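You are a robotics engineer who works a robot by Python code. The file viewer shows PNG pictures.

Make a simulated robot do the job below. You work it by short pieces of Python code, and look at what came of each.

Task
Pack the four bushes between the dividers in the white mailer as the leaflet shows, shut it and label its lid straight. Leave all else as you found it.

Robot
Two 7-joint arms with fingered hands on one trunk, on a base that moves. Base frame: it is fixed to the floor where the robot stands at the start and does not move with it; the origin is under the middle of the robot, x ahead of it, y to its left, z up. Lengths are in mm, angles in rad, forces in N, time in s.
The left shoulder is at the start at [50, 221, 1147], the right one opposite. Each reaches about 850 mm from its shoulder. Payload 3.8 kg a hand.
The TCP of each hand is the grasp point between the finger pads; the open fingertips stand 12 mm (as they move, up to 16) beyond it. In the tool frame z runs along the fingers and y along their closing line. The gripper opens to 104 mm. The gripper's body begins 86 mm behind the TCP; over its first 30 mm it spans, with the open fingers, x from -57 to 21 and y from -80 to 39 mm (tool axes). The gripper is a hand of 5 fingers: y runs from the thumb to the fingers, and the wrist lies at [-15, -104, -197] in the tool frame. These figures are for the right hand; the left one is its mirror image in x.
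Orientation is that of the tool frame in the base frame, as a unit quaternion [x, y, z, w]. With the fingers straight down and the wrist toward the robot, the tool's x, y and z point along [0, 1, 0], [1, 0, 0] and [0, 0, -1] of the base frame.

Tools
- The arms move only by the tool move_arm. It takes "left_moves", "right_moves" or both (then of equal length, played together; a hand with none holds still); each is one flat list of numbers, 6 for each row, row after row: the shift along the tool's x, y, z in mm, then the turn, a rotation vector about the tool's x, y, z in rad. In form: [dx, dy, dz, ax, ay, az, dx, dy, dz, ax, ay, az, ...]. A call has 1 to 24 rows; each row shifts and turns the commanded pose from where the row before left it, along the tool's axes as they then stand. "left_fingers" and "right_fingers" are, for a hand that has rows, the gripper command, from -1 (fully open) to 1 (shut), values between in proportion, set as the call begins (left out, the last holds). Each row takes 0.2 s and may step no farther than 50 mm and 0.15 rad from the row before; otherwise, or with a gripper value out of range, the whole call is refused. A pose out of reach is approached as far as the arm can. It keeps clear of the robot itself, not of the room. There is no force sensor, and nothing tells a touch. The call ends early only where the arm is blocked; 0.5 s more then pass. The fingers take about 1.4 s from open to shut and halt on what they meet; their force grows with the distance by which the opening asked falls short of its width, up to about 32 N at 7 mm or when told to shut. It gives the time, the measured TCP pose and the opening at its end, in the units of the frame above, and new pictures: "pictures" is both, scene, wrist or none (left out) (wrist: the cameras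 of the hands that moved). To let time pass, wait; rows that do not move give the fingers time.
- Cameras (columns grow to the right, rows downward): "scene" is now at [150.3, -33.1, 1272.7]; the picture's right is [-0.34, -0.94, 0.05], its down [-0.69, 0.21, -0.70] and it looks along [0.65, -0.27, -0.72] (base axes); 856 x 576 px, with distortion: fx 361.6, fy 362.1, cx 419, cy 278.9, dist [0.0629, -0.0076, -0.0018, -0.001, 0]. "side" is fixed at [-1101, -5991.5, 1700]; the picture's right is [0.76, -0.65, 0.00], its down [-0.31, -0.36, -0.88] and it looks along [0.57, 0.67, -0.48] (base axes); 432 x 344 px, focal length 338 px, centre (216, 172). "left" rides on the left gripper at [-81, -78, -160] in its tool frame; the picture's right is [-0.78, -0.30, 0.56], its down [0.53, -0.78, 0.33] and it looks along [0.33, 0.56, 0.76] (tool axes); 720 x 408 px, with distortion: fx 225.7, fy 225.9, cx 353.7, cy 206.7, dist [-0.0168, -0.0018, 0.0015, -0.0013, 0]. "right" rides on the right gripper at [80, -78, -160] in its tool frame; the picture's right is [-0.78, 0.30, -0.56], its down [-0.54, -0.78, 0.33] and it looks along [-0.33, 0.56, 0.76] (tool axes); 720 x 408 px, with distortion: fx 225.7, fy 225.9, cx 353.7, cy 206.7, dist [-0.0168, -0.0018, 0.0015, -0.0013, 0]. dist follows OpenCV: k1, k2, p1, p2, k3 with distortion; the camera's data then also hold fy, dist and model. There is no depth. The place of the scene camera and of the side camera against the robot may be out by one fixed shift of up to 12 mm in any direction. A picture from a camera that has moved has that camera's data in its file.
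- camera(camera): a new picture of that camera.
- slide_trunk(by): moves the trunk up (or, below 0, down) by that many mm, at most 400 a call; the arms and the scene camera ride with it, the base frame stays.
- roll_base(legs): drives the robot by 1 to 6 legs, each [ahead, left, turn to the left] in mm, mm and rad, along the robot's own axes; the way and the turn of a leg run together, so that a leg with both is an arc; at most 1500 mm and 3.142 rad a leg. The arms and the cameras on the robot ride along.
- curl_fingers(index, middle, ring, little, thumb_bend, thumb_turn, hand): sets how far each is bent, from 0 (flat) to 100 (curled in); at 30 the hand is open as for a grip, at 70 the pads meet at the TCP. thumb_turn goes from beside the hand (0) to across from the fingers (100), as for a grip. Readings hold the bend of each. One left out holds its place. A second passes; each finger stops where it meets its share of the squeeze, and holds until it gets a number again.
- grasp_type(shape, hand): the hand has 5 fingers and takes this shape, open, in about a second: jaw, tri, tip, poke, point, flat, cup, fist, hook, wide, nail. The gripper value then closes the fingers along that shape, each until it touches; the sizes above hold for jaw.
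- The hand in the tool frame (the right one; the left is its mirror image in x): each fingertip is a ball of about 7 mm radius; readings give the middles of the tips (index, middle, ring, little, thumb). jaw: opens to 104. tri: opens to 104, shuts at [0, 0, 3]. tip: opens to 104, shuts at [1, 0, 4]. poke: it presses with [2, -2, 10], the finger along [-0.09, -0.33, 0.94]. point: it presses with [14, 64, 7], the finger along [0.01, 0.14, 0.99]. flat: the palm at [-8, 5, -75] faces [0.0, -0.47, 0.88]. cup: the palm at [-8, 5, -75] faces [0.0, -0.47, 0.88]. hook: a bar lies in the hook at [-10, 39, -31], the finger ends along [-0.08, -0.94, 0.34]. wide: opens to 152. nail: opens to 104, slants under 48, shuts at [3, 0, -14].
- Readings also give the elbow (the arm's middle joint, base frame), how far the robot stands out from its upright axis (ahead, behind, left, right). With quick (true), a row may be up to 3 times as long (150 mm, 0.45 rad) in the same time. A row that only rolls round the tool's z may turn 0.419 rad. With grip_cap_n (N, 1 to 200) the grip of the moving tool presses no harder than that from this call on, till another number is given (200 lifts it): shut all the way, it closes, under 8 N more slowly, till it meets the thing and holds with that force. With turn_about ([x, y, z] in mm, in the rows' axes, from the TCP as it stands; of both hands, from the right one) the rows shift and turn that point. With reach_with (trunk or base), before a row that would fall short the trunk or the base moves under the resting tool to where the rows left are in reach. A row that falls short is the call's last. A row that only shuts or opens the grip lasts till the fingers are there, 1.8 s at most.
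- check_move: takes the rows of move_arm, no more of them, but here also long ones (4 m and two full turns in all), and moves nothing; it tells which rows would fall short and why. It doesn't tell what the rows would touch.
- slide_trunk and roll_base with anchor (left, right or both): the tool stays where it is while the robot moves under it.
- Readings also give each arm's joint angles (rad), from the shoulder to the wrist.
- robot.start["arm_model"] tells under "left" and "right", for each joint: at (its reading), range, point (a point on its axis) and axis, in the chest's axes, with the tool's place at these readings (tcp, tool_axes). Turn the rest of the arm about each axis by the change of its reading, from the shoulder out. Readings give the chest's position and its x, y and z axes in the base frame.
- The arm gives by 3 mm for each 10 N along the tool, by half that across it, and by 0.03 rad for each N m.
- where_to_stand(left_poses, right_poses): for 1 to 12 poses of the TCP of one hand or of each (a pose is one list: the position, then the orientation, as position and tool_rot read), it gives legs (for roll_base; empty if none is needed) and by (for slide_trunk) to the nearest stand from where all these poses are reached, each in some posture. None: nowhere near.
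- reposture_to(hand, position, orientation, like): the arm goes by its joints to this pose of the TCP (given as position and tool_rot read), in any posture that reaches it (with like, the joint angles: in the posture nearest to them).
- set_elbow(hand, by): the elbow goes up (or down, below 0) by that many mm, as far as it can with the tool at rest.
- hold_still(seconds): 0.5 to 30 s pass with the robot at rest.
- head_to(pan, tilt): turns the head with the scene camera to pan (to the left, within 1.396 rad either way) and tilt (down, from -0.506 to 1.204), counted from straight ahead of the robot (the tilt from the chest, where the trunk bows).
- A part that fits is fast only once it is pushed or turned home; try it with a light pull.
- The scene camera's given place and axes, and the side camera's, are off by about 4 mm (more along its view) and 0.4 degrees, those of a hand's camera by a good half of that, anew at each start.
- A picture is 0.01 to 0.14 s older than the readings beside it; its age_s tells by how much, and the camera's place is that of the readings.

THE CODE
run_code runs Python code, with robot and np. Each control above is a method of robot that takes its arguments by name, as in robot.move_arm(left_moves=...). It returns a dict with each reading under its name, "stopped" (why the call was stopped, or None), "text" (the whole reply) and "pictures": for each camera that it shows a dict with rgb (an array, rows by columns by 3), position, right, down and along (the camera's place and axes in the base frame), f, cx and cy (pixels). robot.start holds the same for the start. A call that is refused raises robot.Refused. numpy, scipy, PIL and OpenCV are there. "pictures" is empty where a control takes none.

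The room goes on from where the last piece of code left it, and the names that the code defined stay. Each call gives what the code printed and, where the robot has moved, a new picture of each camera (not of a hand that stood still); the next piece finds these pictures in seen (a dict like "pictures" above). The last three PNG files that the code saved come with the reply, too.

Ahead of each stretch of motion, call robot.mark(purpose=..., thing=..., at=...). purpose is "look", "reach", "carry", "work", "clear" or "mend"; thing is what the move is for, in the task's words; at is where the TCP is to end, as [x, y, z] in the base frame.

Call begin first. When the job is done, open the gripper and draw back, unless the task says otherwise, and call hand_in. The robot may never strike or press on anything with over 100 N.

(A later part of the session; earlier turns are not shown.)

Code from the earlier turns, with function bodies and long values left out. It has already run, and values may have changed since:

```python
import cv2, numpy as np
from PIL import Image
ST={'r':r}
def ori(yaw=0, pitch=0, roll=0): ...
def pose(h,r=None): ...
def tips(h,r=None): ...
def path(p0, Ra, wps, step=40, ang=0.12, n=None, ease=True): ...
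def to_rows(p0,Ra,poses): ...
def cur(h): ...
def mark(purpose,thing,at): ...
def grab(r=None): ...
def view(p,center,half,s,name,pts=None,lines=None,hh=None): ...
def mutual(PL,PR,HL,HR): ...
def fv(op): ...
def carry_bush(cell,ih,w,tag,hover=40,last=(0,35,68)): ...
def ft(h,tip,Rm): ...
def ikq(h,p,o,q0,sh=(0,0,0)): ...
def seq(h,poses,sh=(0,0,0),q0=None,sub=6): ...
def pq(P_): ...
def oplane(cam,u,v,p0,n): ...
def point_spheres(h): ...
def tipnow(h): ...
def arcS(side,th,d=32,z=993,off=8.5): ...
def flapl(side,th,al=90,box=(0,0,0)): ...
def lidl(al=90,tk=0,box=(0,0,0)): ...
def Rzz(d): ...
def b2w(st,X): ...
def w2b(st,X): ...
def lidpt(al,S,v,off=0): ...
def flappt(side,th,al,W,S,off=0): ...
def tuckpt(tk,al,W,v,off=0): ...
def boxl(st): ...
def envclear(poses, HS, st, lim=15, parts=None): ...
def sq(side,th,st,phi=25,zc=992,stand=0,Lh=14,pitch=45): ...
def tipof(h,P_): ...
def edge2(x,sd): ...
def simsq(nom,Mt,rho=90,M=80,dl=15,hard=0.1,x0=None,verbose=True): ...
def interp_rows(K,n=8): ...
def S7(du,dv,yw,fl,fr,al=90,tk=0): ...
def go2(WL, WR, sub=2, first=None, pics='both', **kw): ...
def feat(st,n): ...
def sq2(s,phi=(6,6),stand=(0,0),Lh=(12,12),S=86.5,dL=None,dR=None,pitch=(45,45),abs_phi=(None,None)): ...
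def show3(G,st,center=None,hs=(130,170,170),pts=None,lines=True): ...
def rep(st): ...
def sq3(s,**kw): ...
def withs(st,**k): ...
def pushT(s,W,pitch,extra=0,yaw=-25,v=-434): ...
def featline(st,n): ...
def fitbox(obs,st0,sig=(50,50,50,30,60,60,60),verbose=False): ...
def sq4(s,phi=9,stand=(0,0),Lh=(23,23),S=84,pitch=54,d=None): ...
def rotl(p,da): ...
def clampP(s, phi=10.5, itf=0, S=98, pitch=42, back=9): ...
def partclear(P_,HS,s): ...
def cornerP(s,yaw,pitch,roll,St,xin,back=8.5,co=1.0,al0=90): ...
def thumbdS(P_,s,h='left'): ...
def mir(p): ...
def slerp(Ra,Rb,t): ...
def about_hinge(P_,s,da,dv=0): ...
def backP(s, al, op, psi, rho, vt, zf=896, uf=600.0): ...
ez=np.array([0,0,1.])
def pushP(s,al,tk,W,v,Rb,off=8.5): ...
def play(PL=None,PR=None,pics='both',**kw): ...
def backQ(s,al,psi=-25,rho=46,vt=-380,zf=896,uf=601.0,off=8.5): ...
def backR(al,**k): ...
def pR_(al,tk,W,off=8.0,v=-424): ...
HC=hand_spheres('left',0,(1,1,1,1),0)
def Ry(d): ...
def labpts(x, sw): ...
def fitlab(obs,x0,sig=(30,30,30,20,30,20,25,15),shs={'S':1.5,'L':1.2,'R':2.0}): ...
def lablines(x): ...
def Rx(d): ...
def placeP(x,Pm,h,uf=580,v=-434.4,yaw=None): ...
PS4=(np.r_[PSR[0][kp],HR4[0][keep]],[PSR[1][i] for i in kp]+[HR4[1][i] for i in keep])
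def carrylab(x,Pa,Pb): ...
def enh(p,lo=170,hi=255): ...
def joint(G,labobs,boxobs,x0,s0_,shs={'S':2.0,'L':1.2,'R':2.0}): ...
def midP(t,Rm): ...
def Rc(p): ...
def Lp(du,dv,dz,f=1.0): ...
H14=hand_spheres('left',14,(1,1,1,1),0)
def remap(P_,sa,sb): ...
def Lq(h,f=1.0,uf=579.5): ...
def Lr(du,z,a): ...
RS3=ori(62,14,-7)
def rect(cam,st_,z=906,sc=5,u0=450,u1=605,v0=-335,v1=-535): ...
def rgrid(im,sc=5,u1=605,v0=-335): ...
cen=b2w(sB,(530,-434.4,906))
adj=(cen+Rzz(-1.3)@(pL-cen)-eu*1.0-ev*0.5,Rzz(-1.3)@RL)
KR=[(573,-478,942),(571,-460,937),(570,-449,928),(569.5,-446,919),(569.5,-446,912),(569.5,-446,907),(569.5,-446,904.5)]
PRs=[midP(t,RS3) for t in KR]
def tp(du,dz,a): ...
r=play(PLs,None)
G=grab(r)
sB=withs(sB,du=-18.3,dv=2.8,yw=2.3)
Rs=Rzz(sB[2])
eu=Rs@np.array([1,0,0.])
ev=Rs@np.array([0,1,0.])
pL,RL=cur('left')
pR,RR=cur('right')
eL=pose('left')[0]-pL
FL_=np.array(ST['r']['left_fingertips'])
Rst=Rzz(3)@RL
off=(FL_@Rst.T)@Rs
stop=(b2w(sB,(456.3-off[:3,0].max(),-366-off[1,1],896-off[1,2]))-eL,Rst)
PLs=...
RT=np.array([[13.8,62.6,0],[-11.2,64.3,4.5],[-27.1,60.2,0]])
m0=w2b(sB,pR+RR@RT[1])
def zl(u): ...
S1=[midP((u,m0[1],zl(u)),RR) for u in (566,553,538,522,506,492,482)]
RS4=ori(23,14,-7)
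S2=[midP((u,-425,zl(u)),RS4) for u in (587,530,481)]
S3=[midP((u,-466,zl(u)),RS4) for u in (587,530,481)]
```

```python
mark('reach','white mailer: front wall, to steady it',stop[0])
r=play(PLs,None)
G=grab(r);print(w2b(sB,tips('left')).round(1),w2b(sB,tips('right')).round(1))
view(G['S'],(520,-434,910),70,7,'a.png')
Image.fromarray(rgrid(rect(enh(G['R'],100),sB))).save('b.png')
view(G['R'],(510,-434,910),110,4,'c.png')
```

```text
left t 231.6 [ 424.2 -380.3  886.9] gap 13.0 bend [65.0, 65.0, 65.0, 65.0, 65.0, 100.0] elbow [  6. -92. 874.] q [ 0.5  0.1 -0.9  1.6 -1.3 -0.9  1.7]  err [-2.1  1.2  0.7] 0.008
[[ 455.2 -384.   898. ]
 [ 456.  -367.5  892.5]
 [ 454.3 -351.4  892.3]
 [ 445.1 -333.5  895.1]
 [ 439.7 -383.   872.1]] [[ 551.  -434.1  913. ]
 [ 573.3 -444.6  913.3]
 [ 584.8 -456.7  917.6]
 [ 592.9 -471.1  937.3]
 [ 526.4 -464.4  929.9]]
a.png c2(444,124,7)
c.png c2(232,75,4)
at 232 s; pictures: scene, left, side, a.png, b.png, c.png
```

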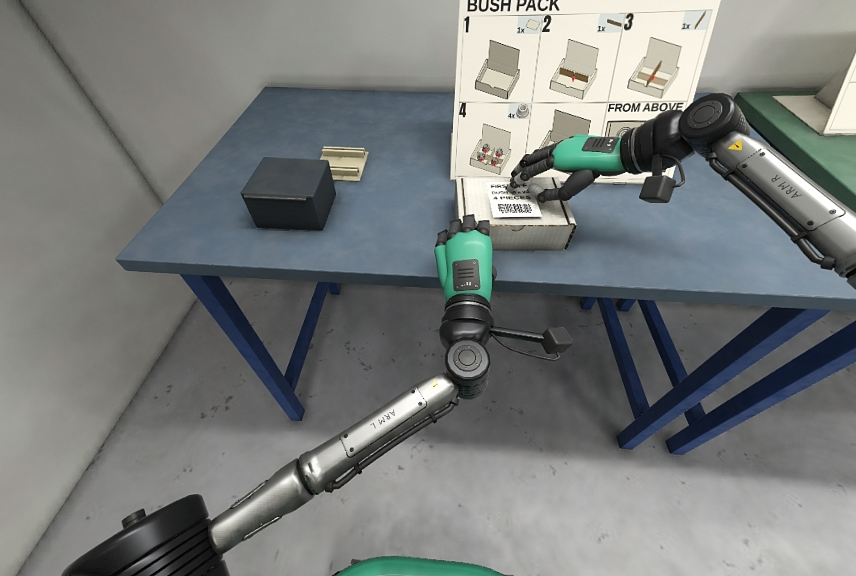

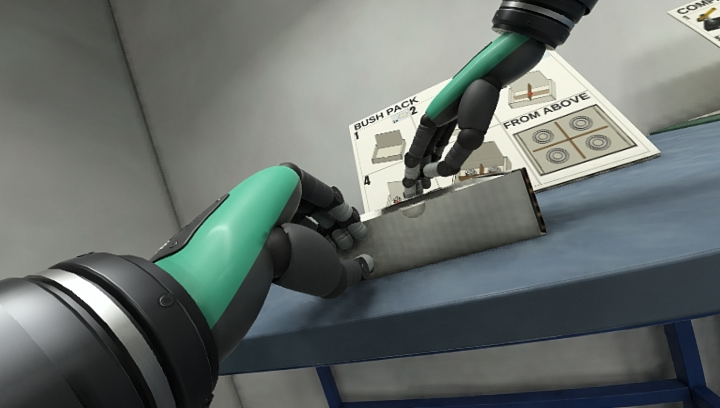

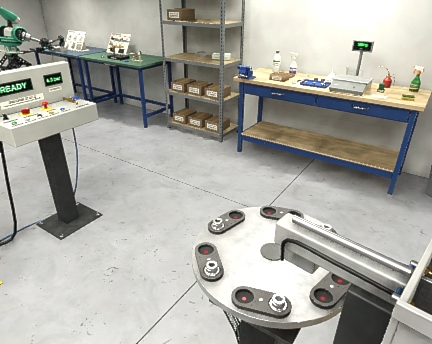

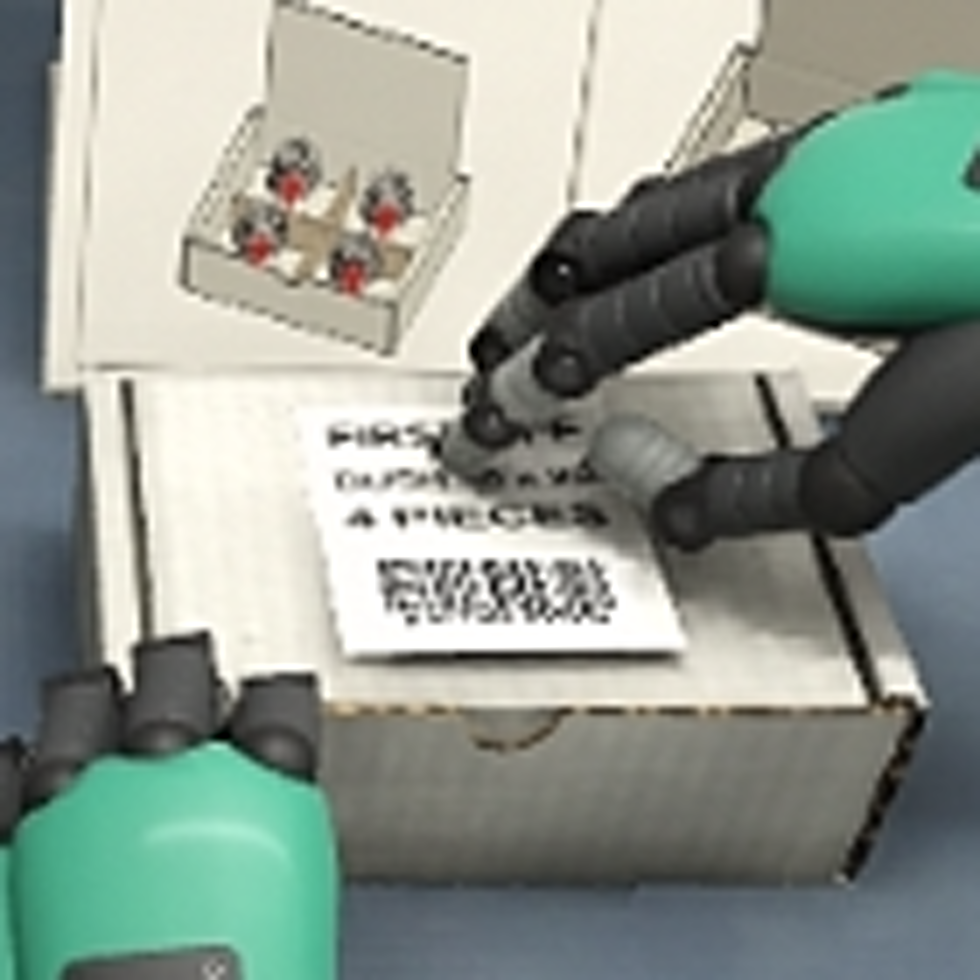

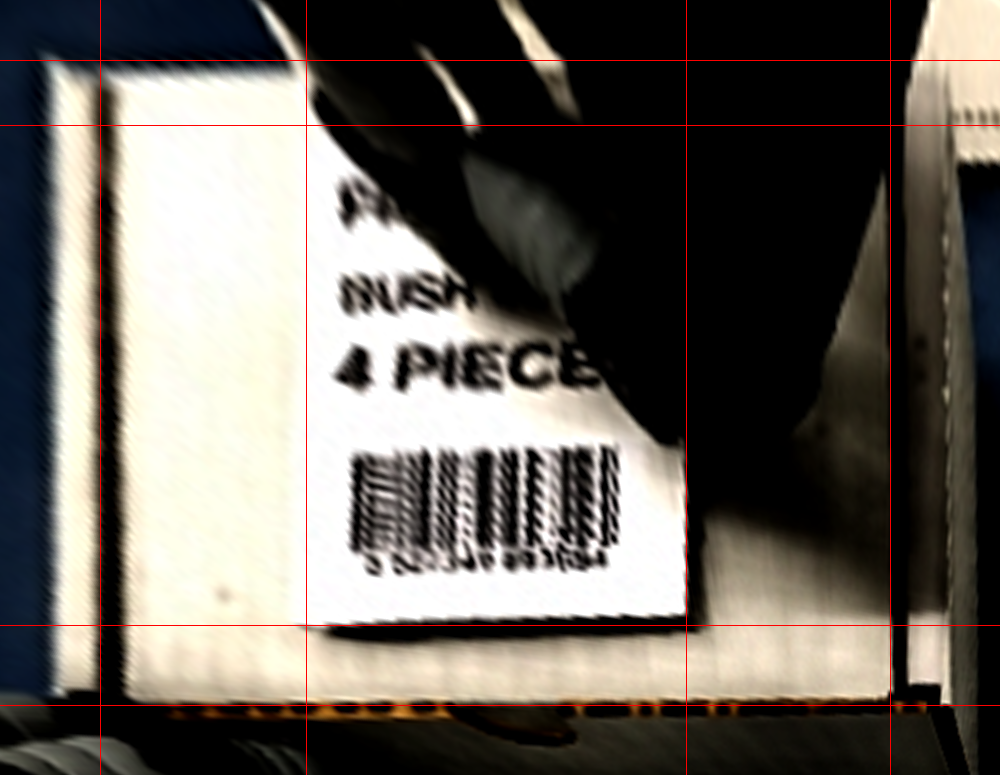

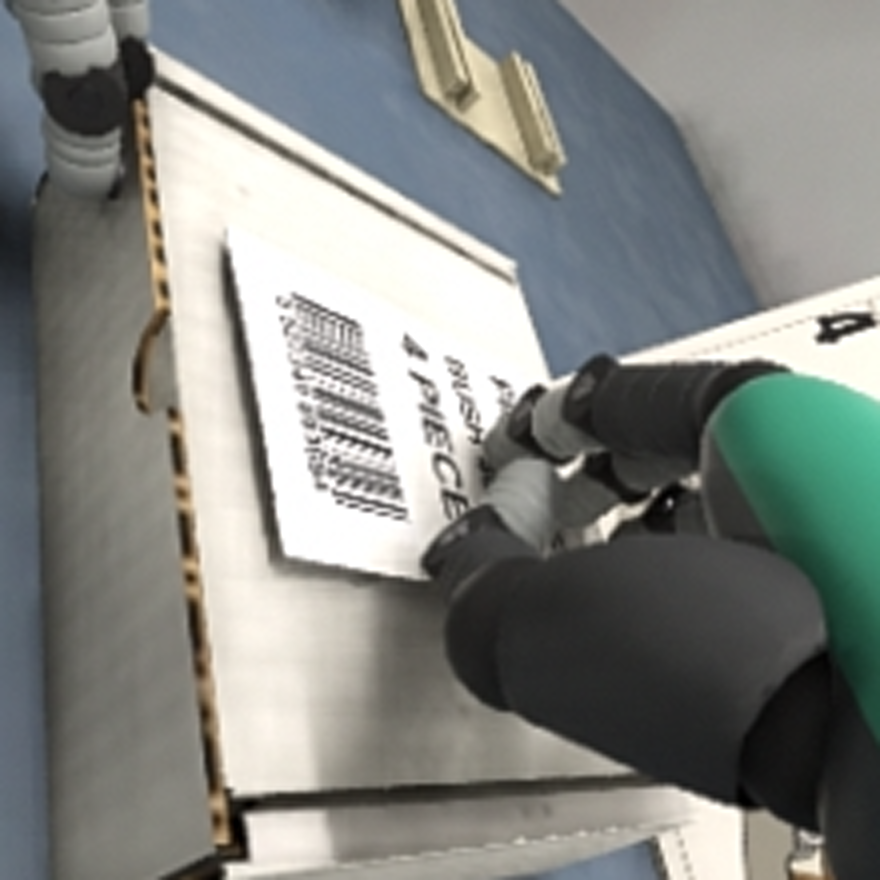

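```python
pR,RR=cur('right')
def zl(u): return np.interp(u,[470,590],[904.2,906.6])
mark('work','label: smooth it down on the lid',midP((482,m0[1],905),RR)[0])
r=play(None,[midP((u,m0[1],zl(u)),RR) for u in (569,561,553)])
G=grab(r);print(w2b(sB,tips('left'))[:3].round(1),w2b(sB,tips('right'))[:3].round(1))
view(G['S'],(520,-434,910),70,7,'a.png')
Image.fromarray(rgrid(rect(enh(G['R'],100),sB))).save('b.png')
```

```text
right t 232.7 [ 498.7 -491.6  898.4] gap 27.7 bend [28.0, 26.0, 30.0, 29.0, 100.0, 61.0] elbow [ 105. -716. 1029.] q [ 1.1  0.7 -0.8  1.3 -1.6  1.   2.2]  err [ 2.  -0.2  5. ] 0.022
[[ 455.5 -383.9  897.8]
 [ 455.2 -366.9  893.1]
 [ 454.6 -351.3  892.1]] [[ 532.1 -434.   912.9]
 [ 557.  -445.2  911.7]
 [ 565.8 -456.8  917.4]]
a.png c2(444,124,7)
at 233 s; pictures: scene, right, side, a.png, b.png
```

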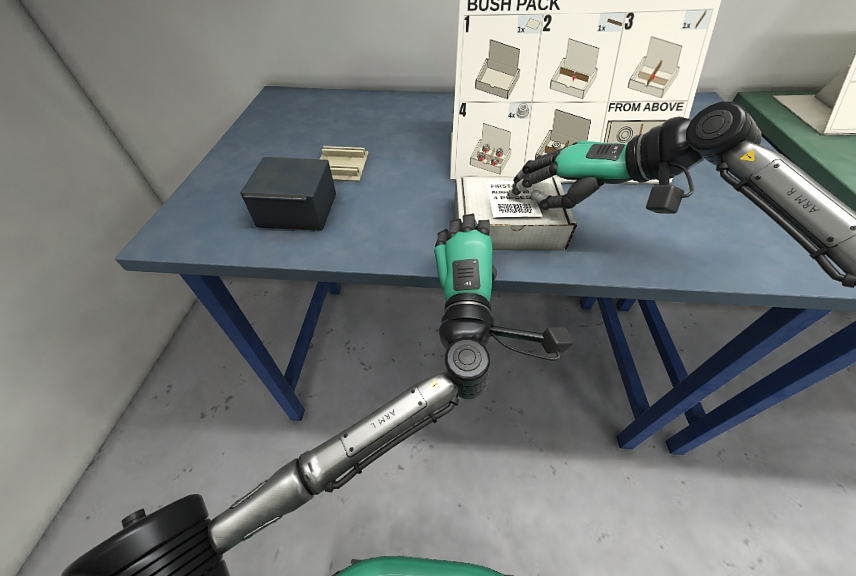

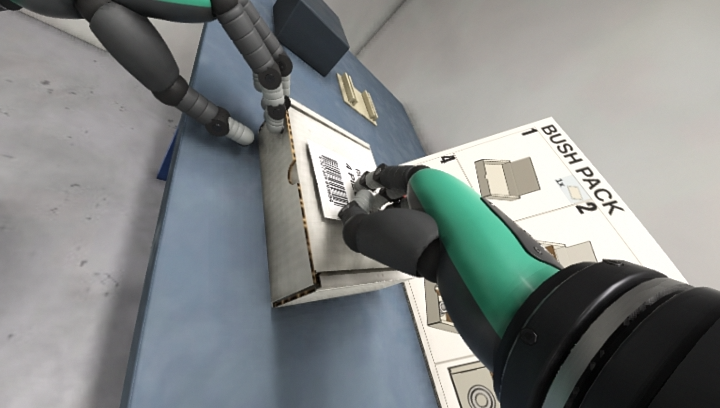

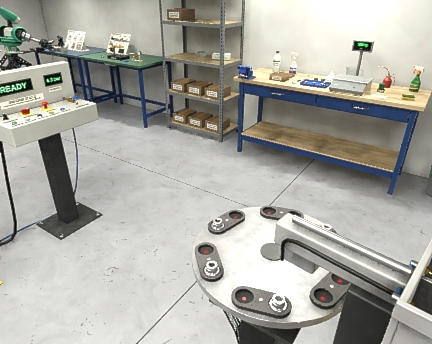

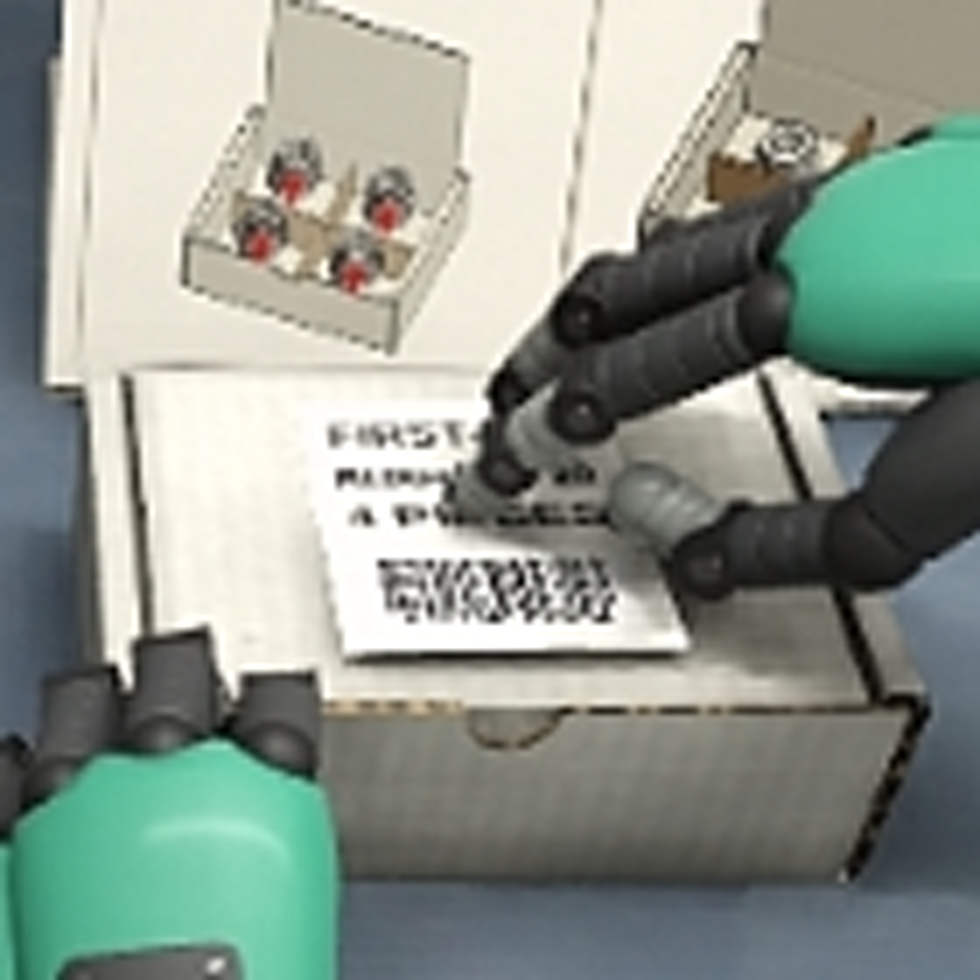

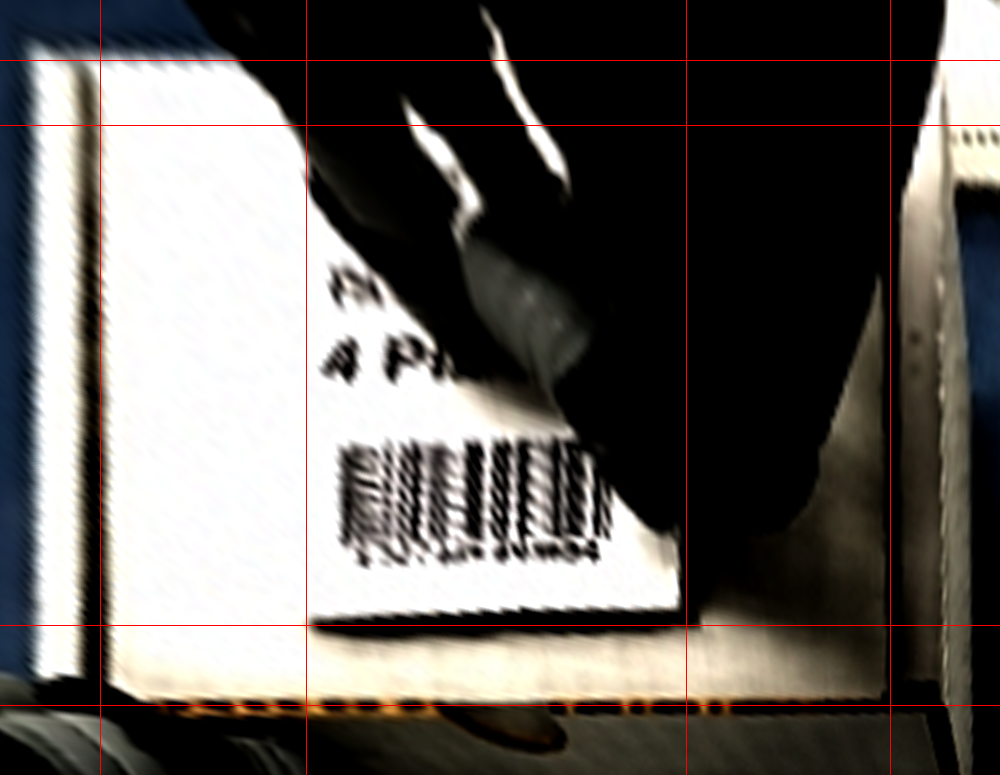

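```python
pR,RR=cur('right')
def plan(yw):
    R4=ori(yw,14,-7);d=w2b(sB,b2w(sB,(0,0,0))+R4@(RT[0]-RT[1]))
    vL=-403.0-d[1];vR=-466.0
    us=min(576-d[0],590)
    A=[midP((u,m0[1],zl(u)),RR) for u in (540,524,508,493,481)]
    A+=[midP((477,m0[1],919),RR),midP((497,-440,930),slerp(RR,R4,0.3)),midP((535,-432,932),slerp(RR,R4,0.62)),midP((573,vL,928),slerp(RR,R4,0.92)),midP((us,vL,917),R4)]
    B=[midP((us,vL,908),R4)]+[midP((u,vL,zl(u)),R4) for u in (us-3,574,556,537,518,499,481)]
    B+=[midP((477,vL,919),R4),midP((500,vL-12,928),R4),midP((540,-450,930),R4),midP((574,vR,926),R4),midP((us-4,vR,916),R4)]
    Cc=[midP((us-4,vR,908),R4)]+[midP((u,vR,zl(u)),R4) for u in (us-7,570,553,535,517,499,481)]+[midP((477,vR,919),R4)]
    return A,B,Cc,d
for yw in (30,36,42):
    A,B,Cc,d=plan(yw);allp=A+B[::2]+Cc[::2]
    t=robot.check_move(right_moves=to_rows(pR,RR,allp))['text'];print(yw,d.round(1),t[:t.find('right fingertips')][:200],mutual([pose('left')]*len(A+B),[(p+ez*5,o) for p,o in A+B],H14,PS4))
```

```text
30 [-14.2  21.1   0.9] every row is in reach
 (10.2, 'f0', 'tip', 17)
36 [-16.3  19.5   0.9] every row is in reach
 (9.2, 'f0', 'tip', 17)
42 [-18.3  17.7   0.9] every row is in reach
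 (8.4, 'f0', 'tip', 17)
at 233 s; pictures: scene, side
```

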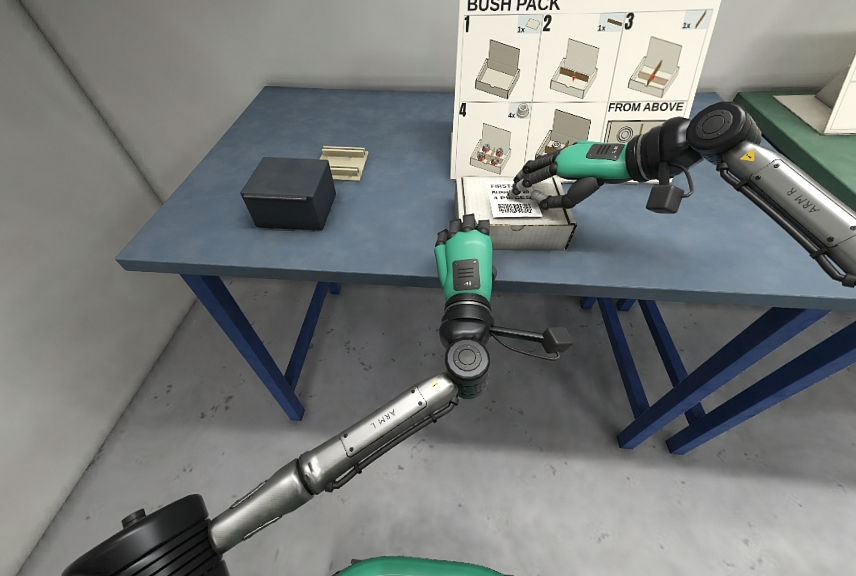

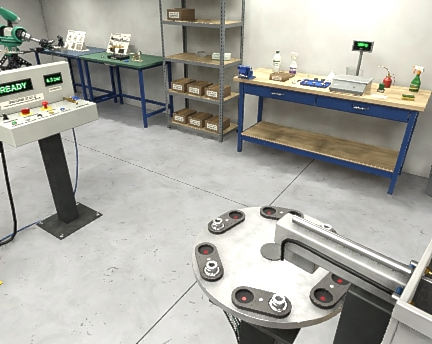

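```python
R4=ori(33,14,-8.5);R5=ori(33,14,-7);d=w2b(sB,b2w(sB,(0,0,0))+R4@(RT[0]-RT[1]));vL=-402.5-d[1];us=590
A=[midP((u,m0[1],zl(u)),RR) for u in (540,524,508,493,480)]
A+=[midP((476,m0[1],919),RR),midP((497,-440,930),slerp(RR,R4,0.24)),midP((532,-432,932),slerp(RR,R4,0.5)),midP((567,vL,928),slerp(RR,R4,0.76)),midP((us,vL,920),R4)]
r=play(None,A)
G=grab(r);print(w2b(sB,tips('right'))[:3].round(1))
view(G['S'],(520,-434,910),70,7,'a.png')
Image.fromarray(rgrid(rect(enh(G['R'],100),sB))).save('b.png')
view(G['L'],(500,-434,906),70,7,'c.png')
```

```text
right t 235.4 [ 511.3 -445.   908. ] gap 27.7 bend [28.0, 30.0, 30.0, 31.0, 100.0, 61.0] elbow [ 103. -654.  968.] q [ 0.9  0.4 -0.6  1.5 -2.5  1.1  3. ]  err [-1.6 -0.7  0.7] 0.006
[[ 573.4 -403.4  920.9]
 [ 584.9 -429.4  917.8]
 [ 591.9 -439.5  926.3]]
a.png c2(444,123,7)
c.png c2(346,129,7)
at 235 s; pictures: scene, right, side, a.png, b.png, c.png
```

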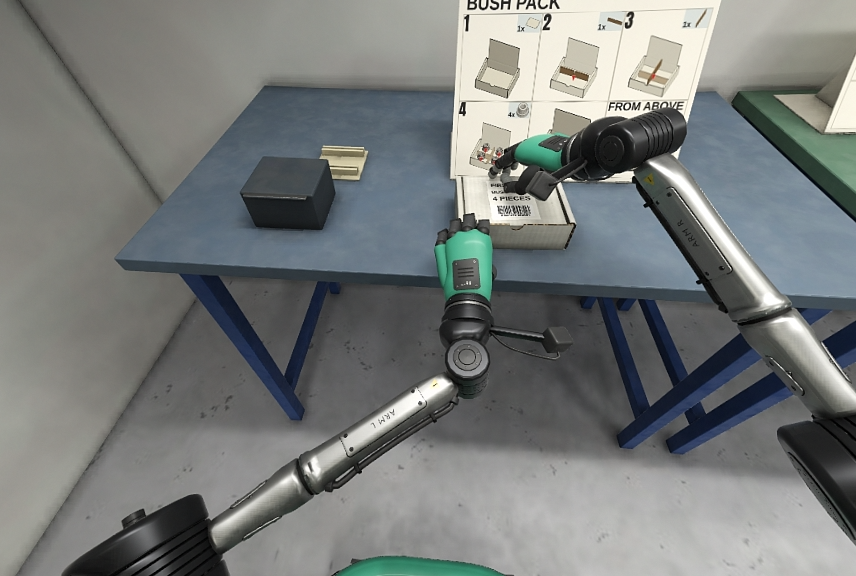

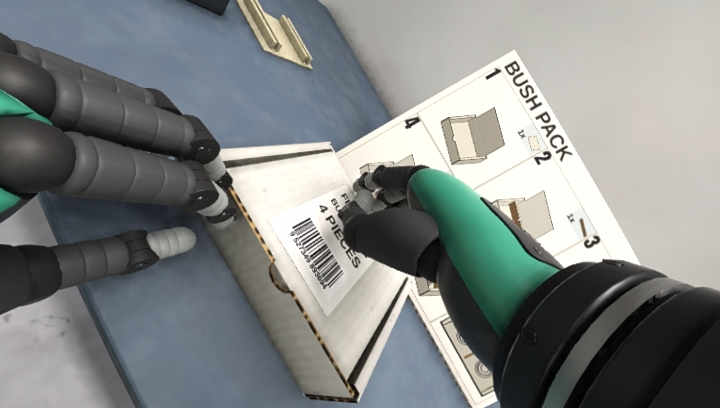

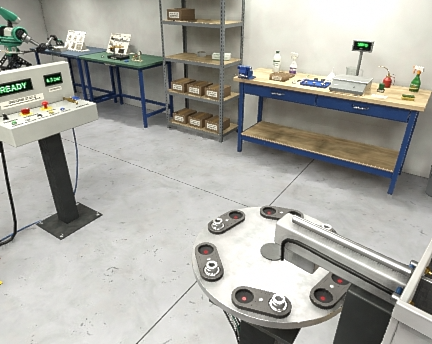

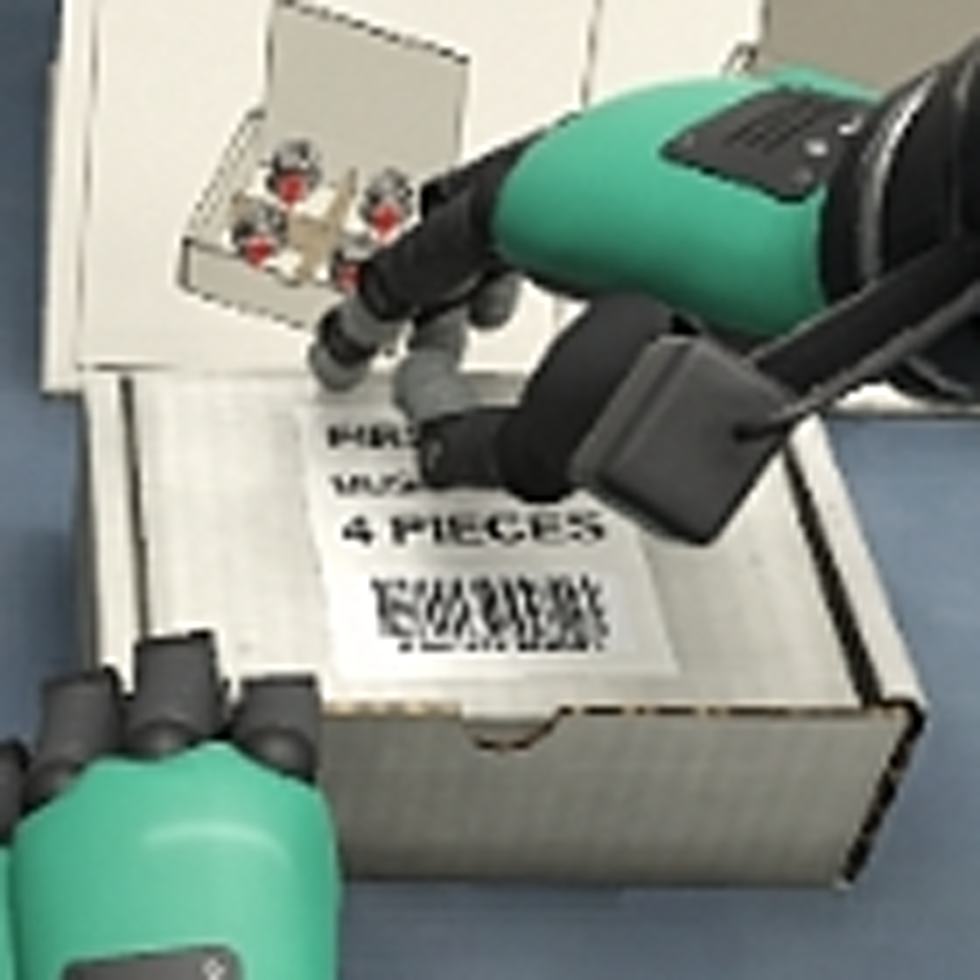

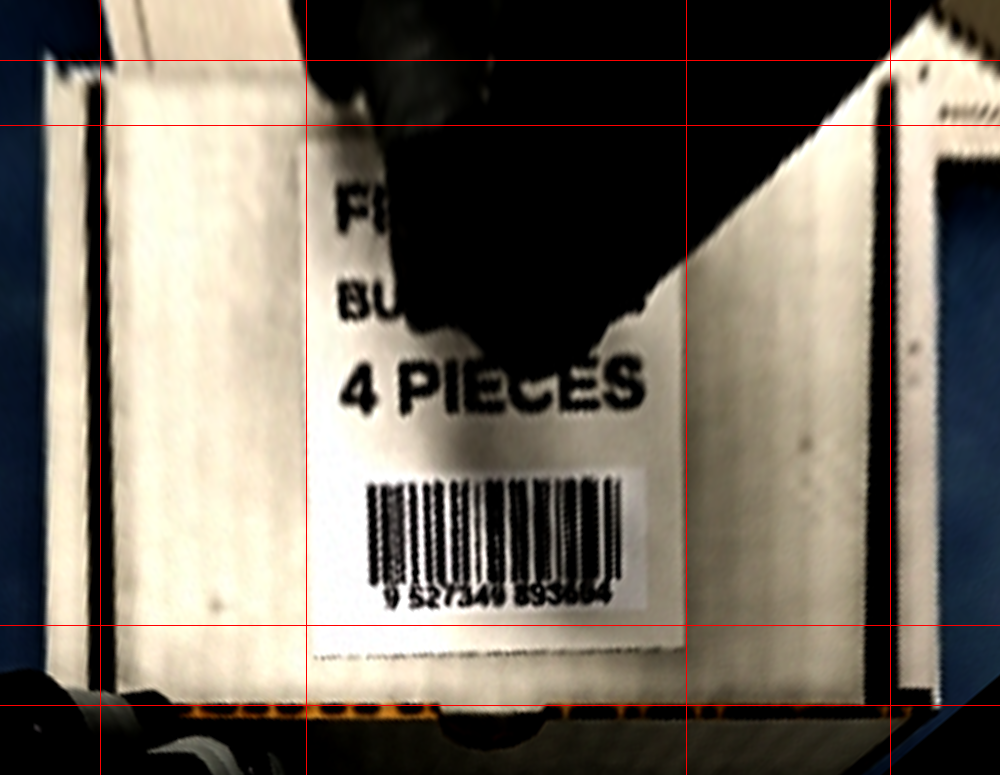

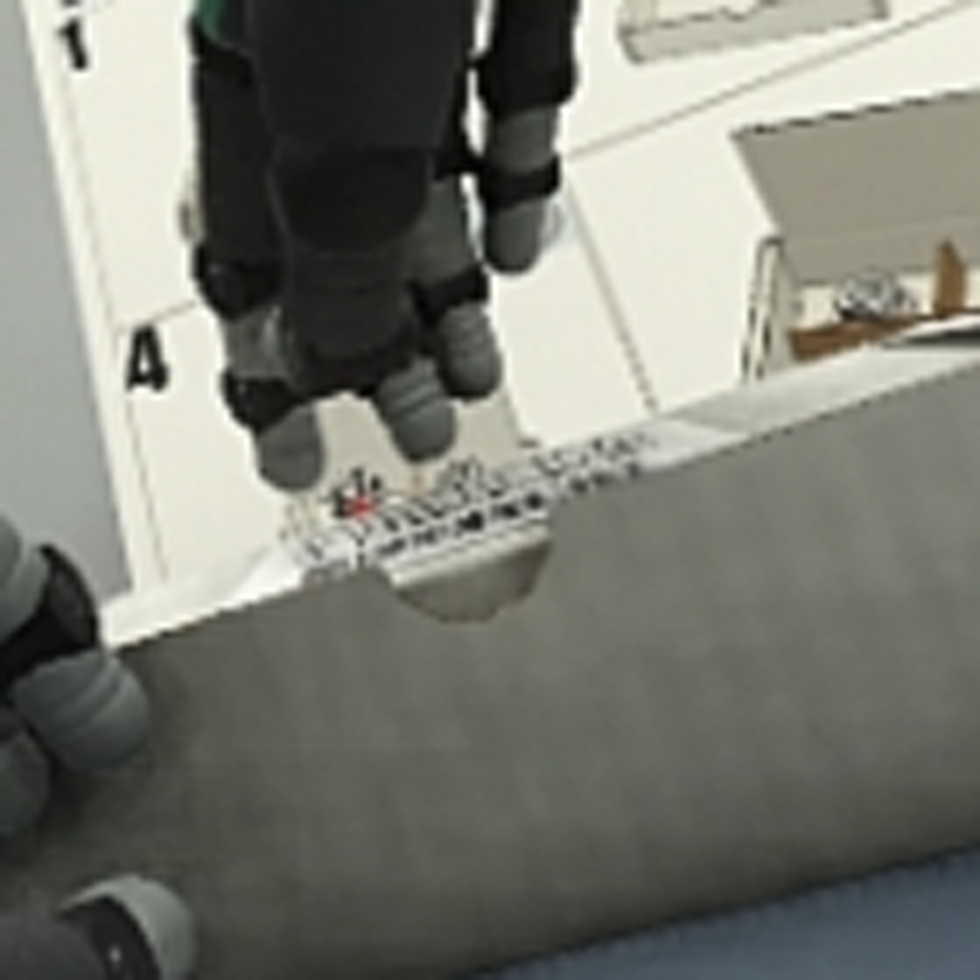

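```python
pR,RR=cur('right');vR=-465.0
def zs(u): return np.interp(u,[470,590],[903.8,907.4])
B=[midP((us-1,vL,910),R4)]+[midP((u,vL,zs(u)),R4) for u in (us-4,572,553,534,515,497,481)]
B+=[midP((477,vL,919),R4),midP((500,vL-12,928),slerp(R4,R5,0.3)),midP((538,-450,930),slerp(R4,R5,0.7)),midP((572,vR,926),R5),midP((586,vR,917),R5)]
Cc=[midP((585,vR,909),R5)]+[midP((u,vR,zs(u)),R5) for u in (581,568,550,531,512,494,477)]+[midP((474,vR,918),R5)]
t=robot.check_move(right_moves=to_rows(pR,RR,B+Cc))['text'];print(len(B+Cc),t[:t.find('right fingertips')][:300])
if t.startswith('every'):
    mark('work','label: smooth its sides down on the lid',Cc[-2][0])
    r=play(None,B+Cc)
    G=grab(r);print(w2b(sB,tips('right'))[:3].round(1),w2b(sB,tips('left'))[:3].round(1))
    view(G['S'],(520,-434,910),70,7,'a.png')
    Image.fromarray(rgrid(rect(enh(G['R'],100),sB))).save('b.png')
    view(G['L'],(500,-434,906),70,7,'c.png')
```

```text
22 every row is in reach

right t 240.3 [ 398.5 -491.1  905.9] gap 27.5 bend [29.0, 29.0, 30.0, 31.0, 100.0, 62.0] elbow [   8. -667.  898.] q [ 0.5  0.4 -0.2  2.  -2.5  1.3  2.9]  err [ 0.  -0.3  0.4] 0.007
[[ 458.9 -445.   919. ]
 [ 472.  -468.7  917.4]
 [ 476.8 -481.4  923.2]] [[ 459.  -383.3  901.8]
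 [ 456.9 -368.   894.5]
 [ 455.2 -352.   892.8]]
a.png c2(444,123,7)
c.png c2(346,128,7)
at 240 s; pictures: scene, right, side, a.png, b.png, c.png
```

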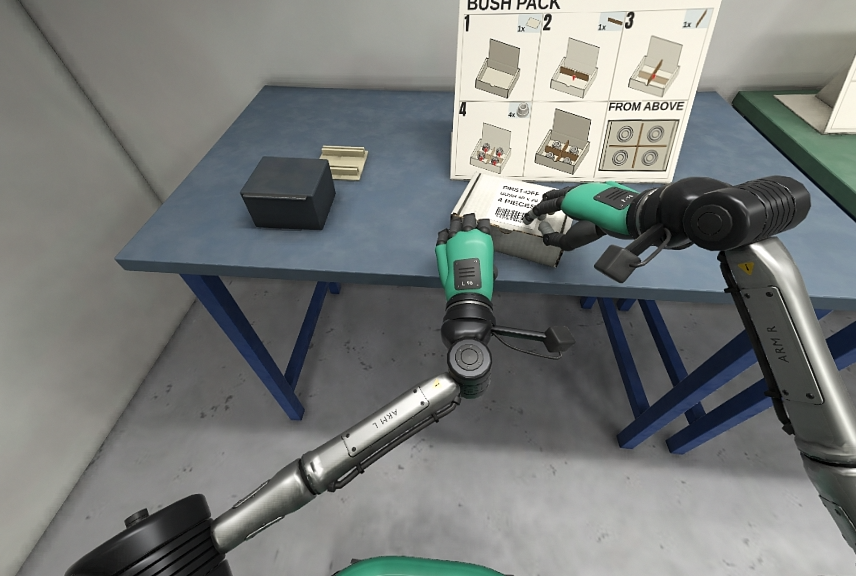

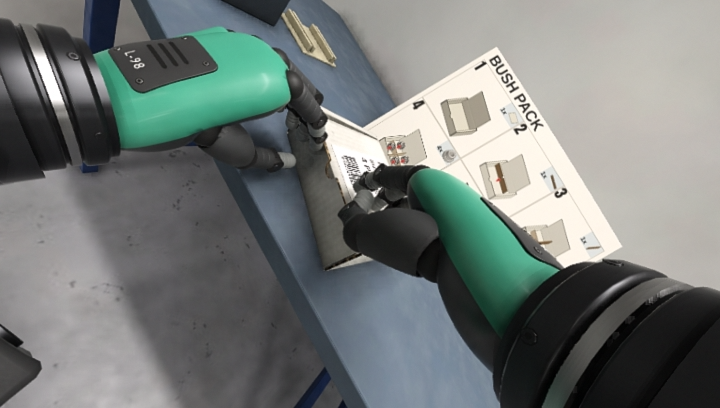

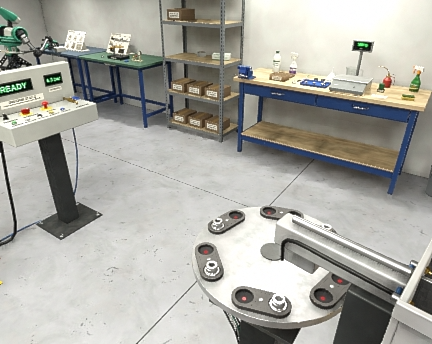

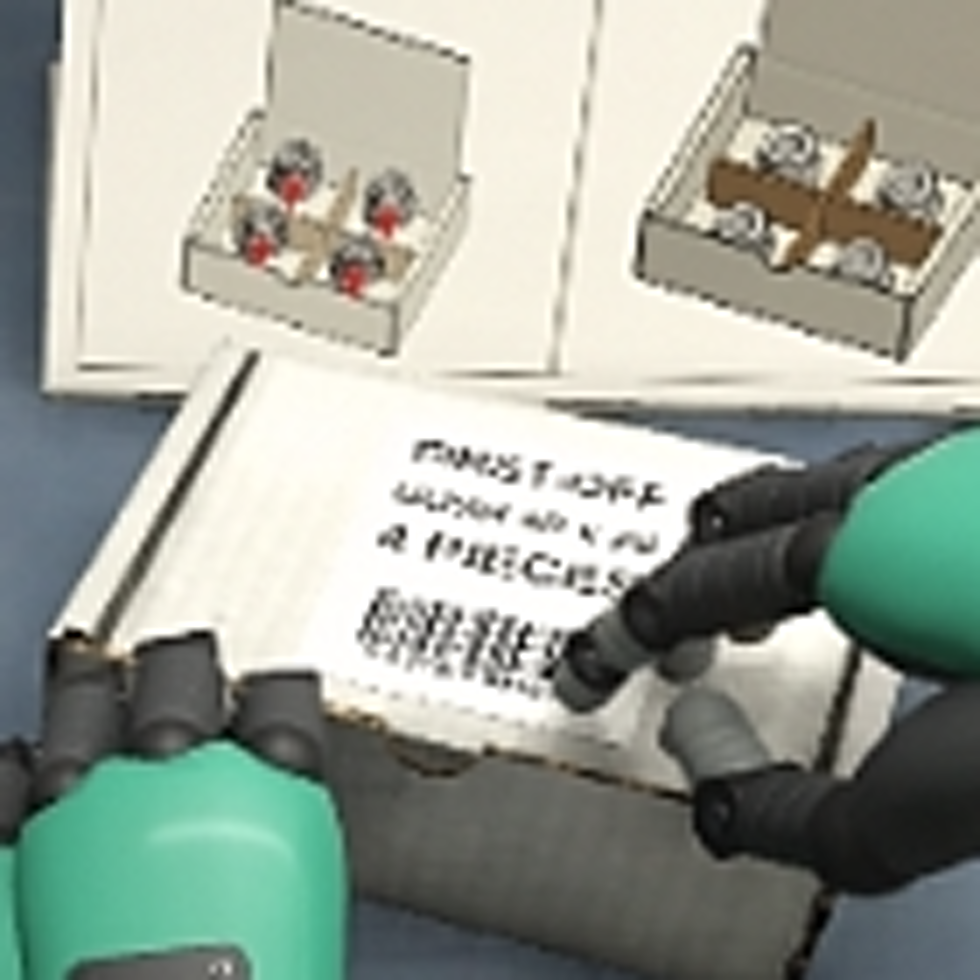

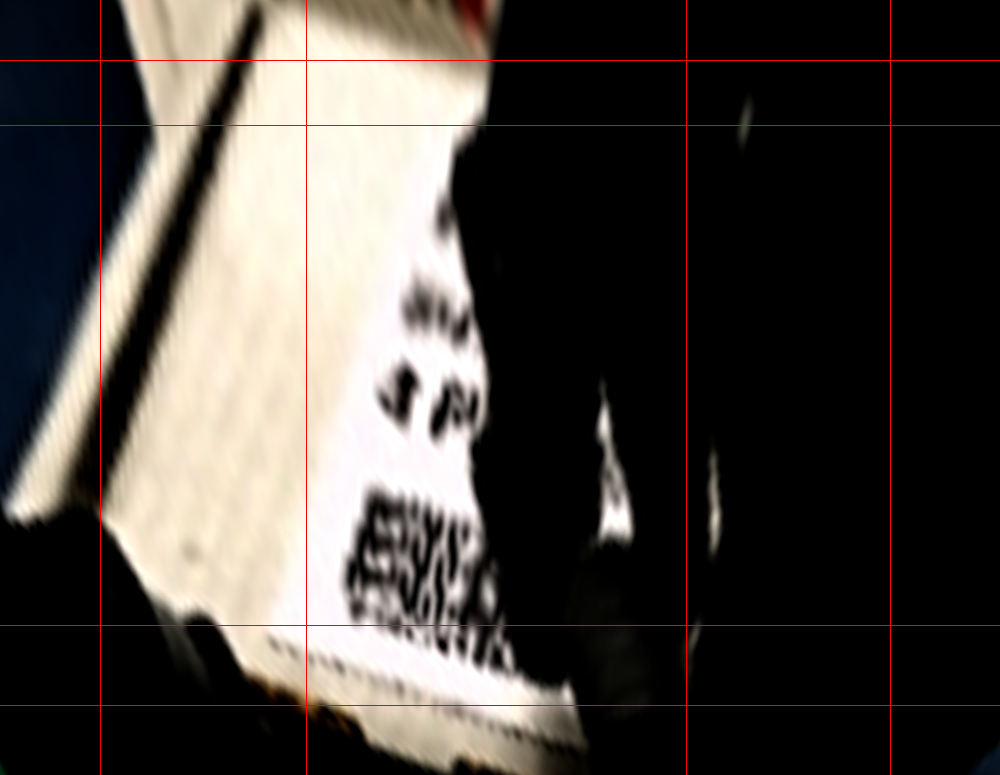

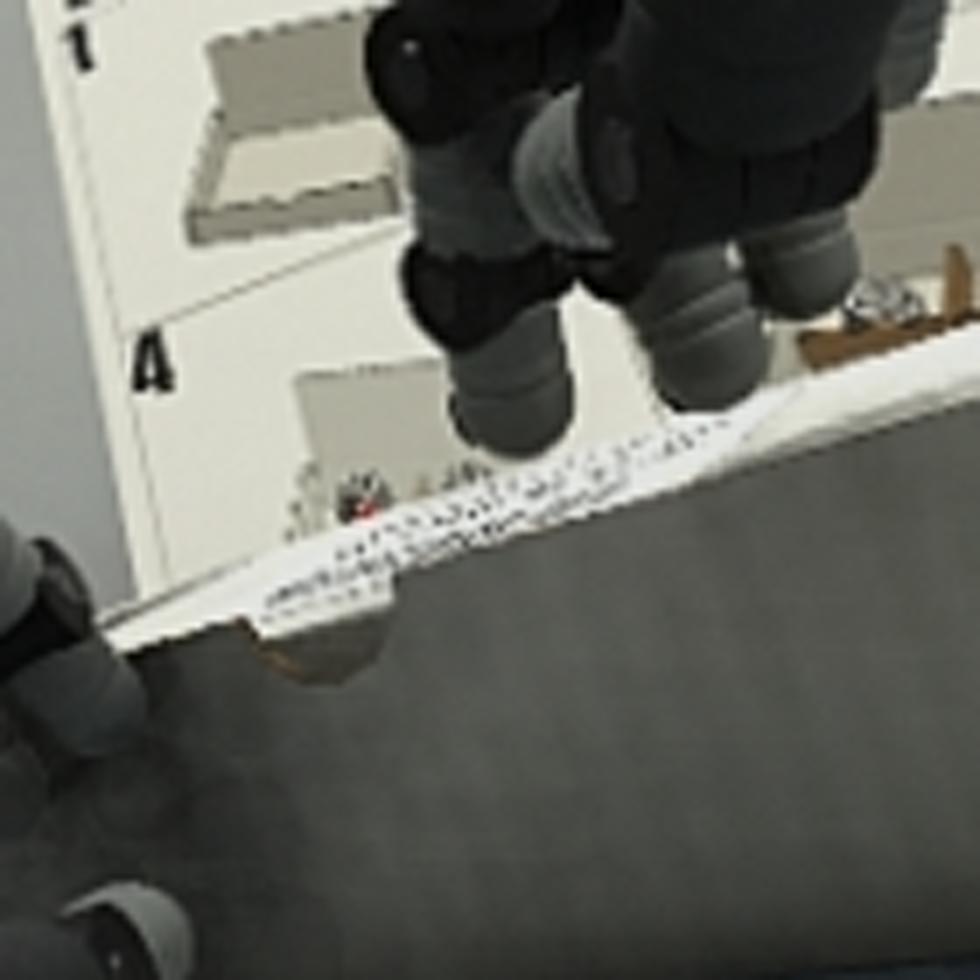

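```python
view(G['S'],(490,-434,890),80,6,'a.png')
view(G['R'],(480,-434,890),110,4,'b.png')
Image.fromarray(cv2.resize(G['L']['rgb'][100:320,300:660],None,fx=3,fy=3,interpolation=cv2.INTER_CUBIC)).save('c.png')
```

```text
a.png c2(434,134,6)
b.png c2(243,74,4)
at 240 s; pictures: a.png, b.png, c.png
```

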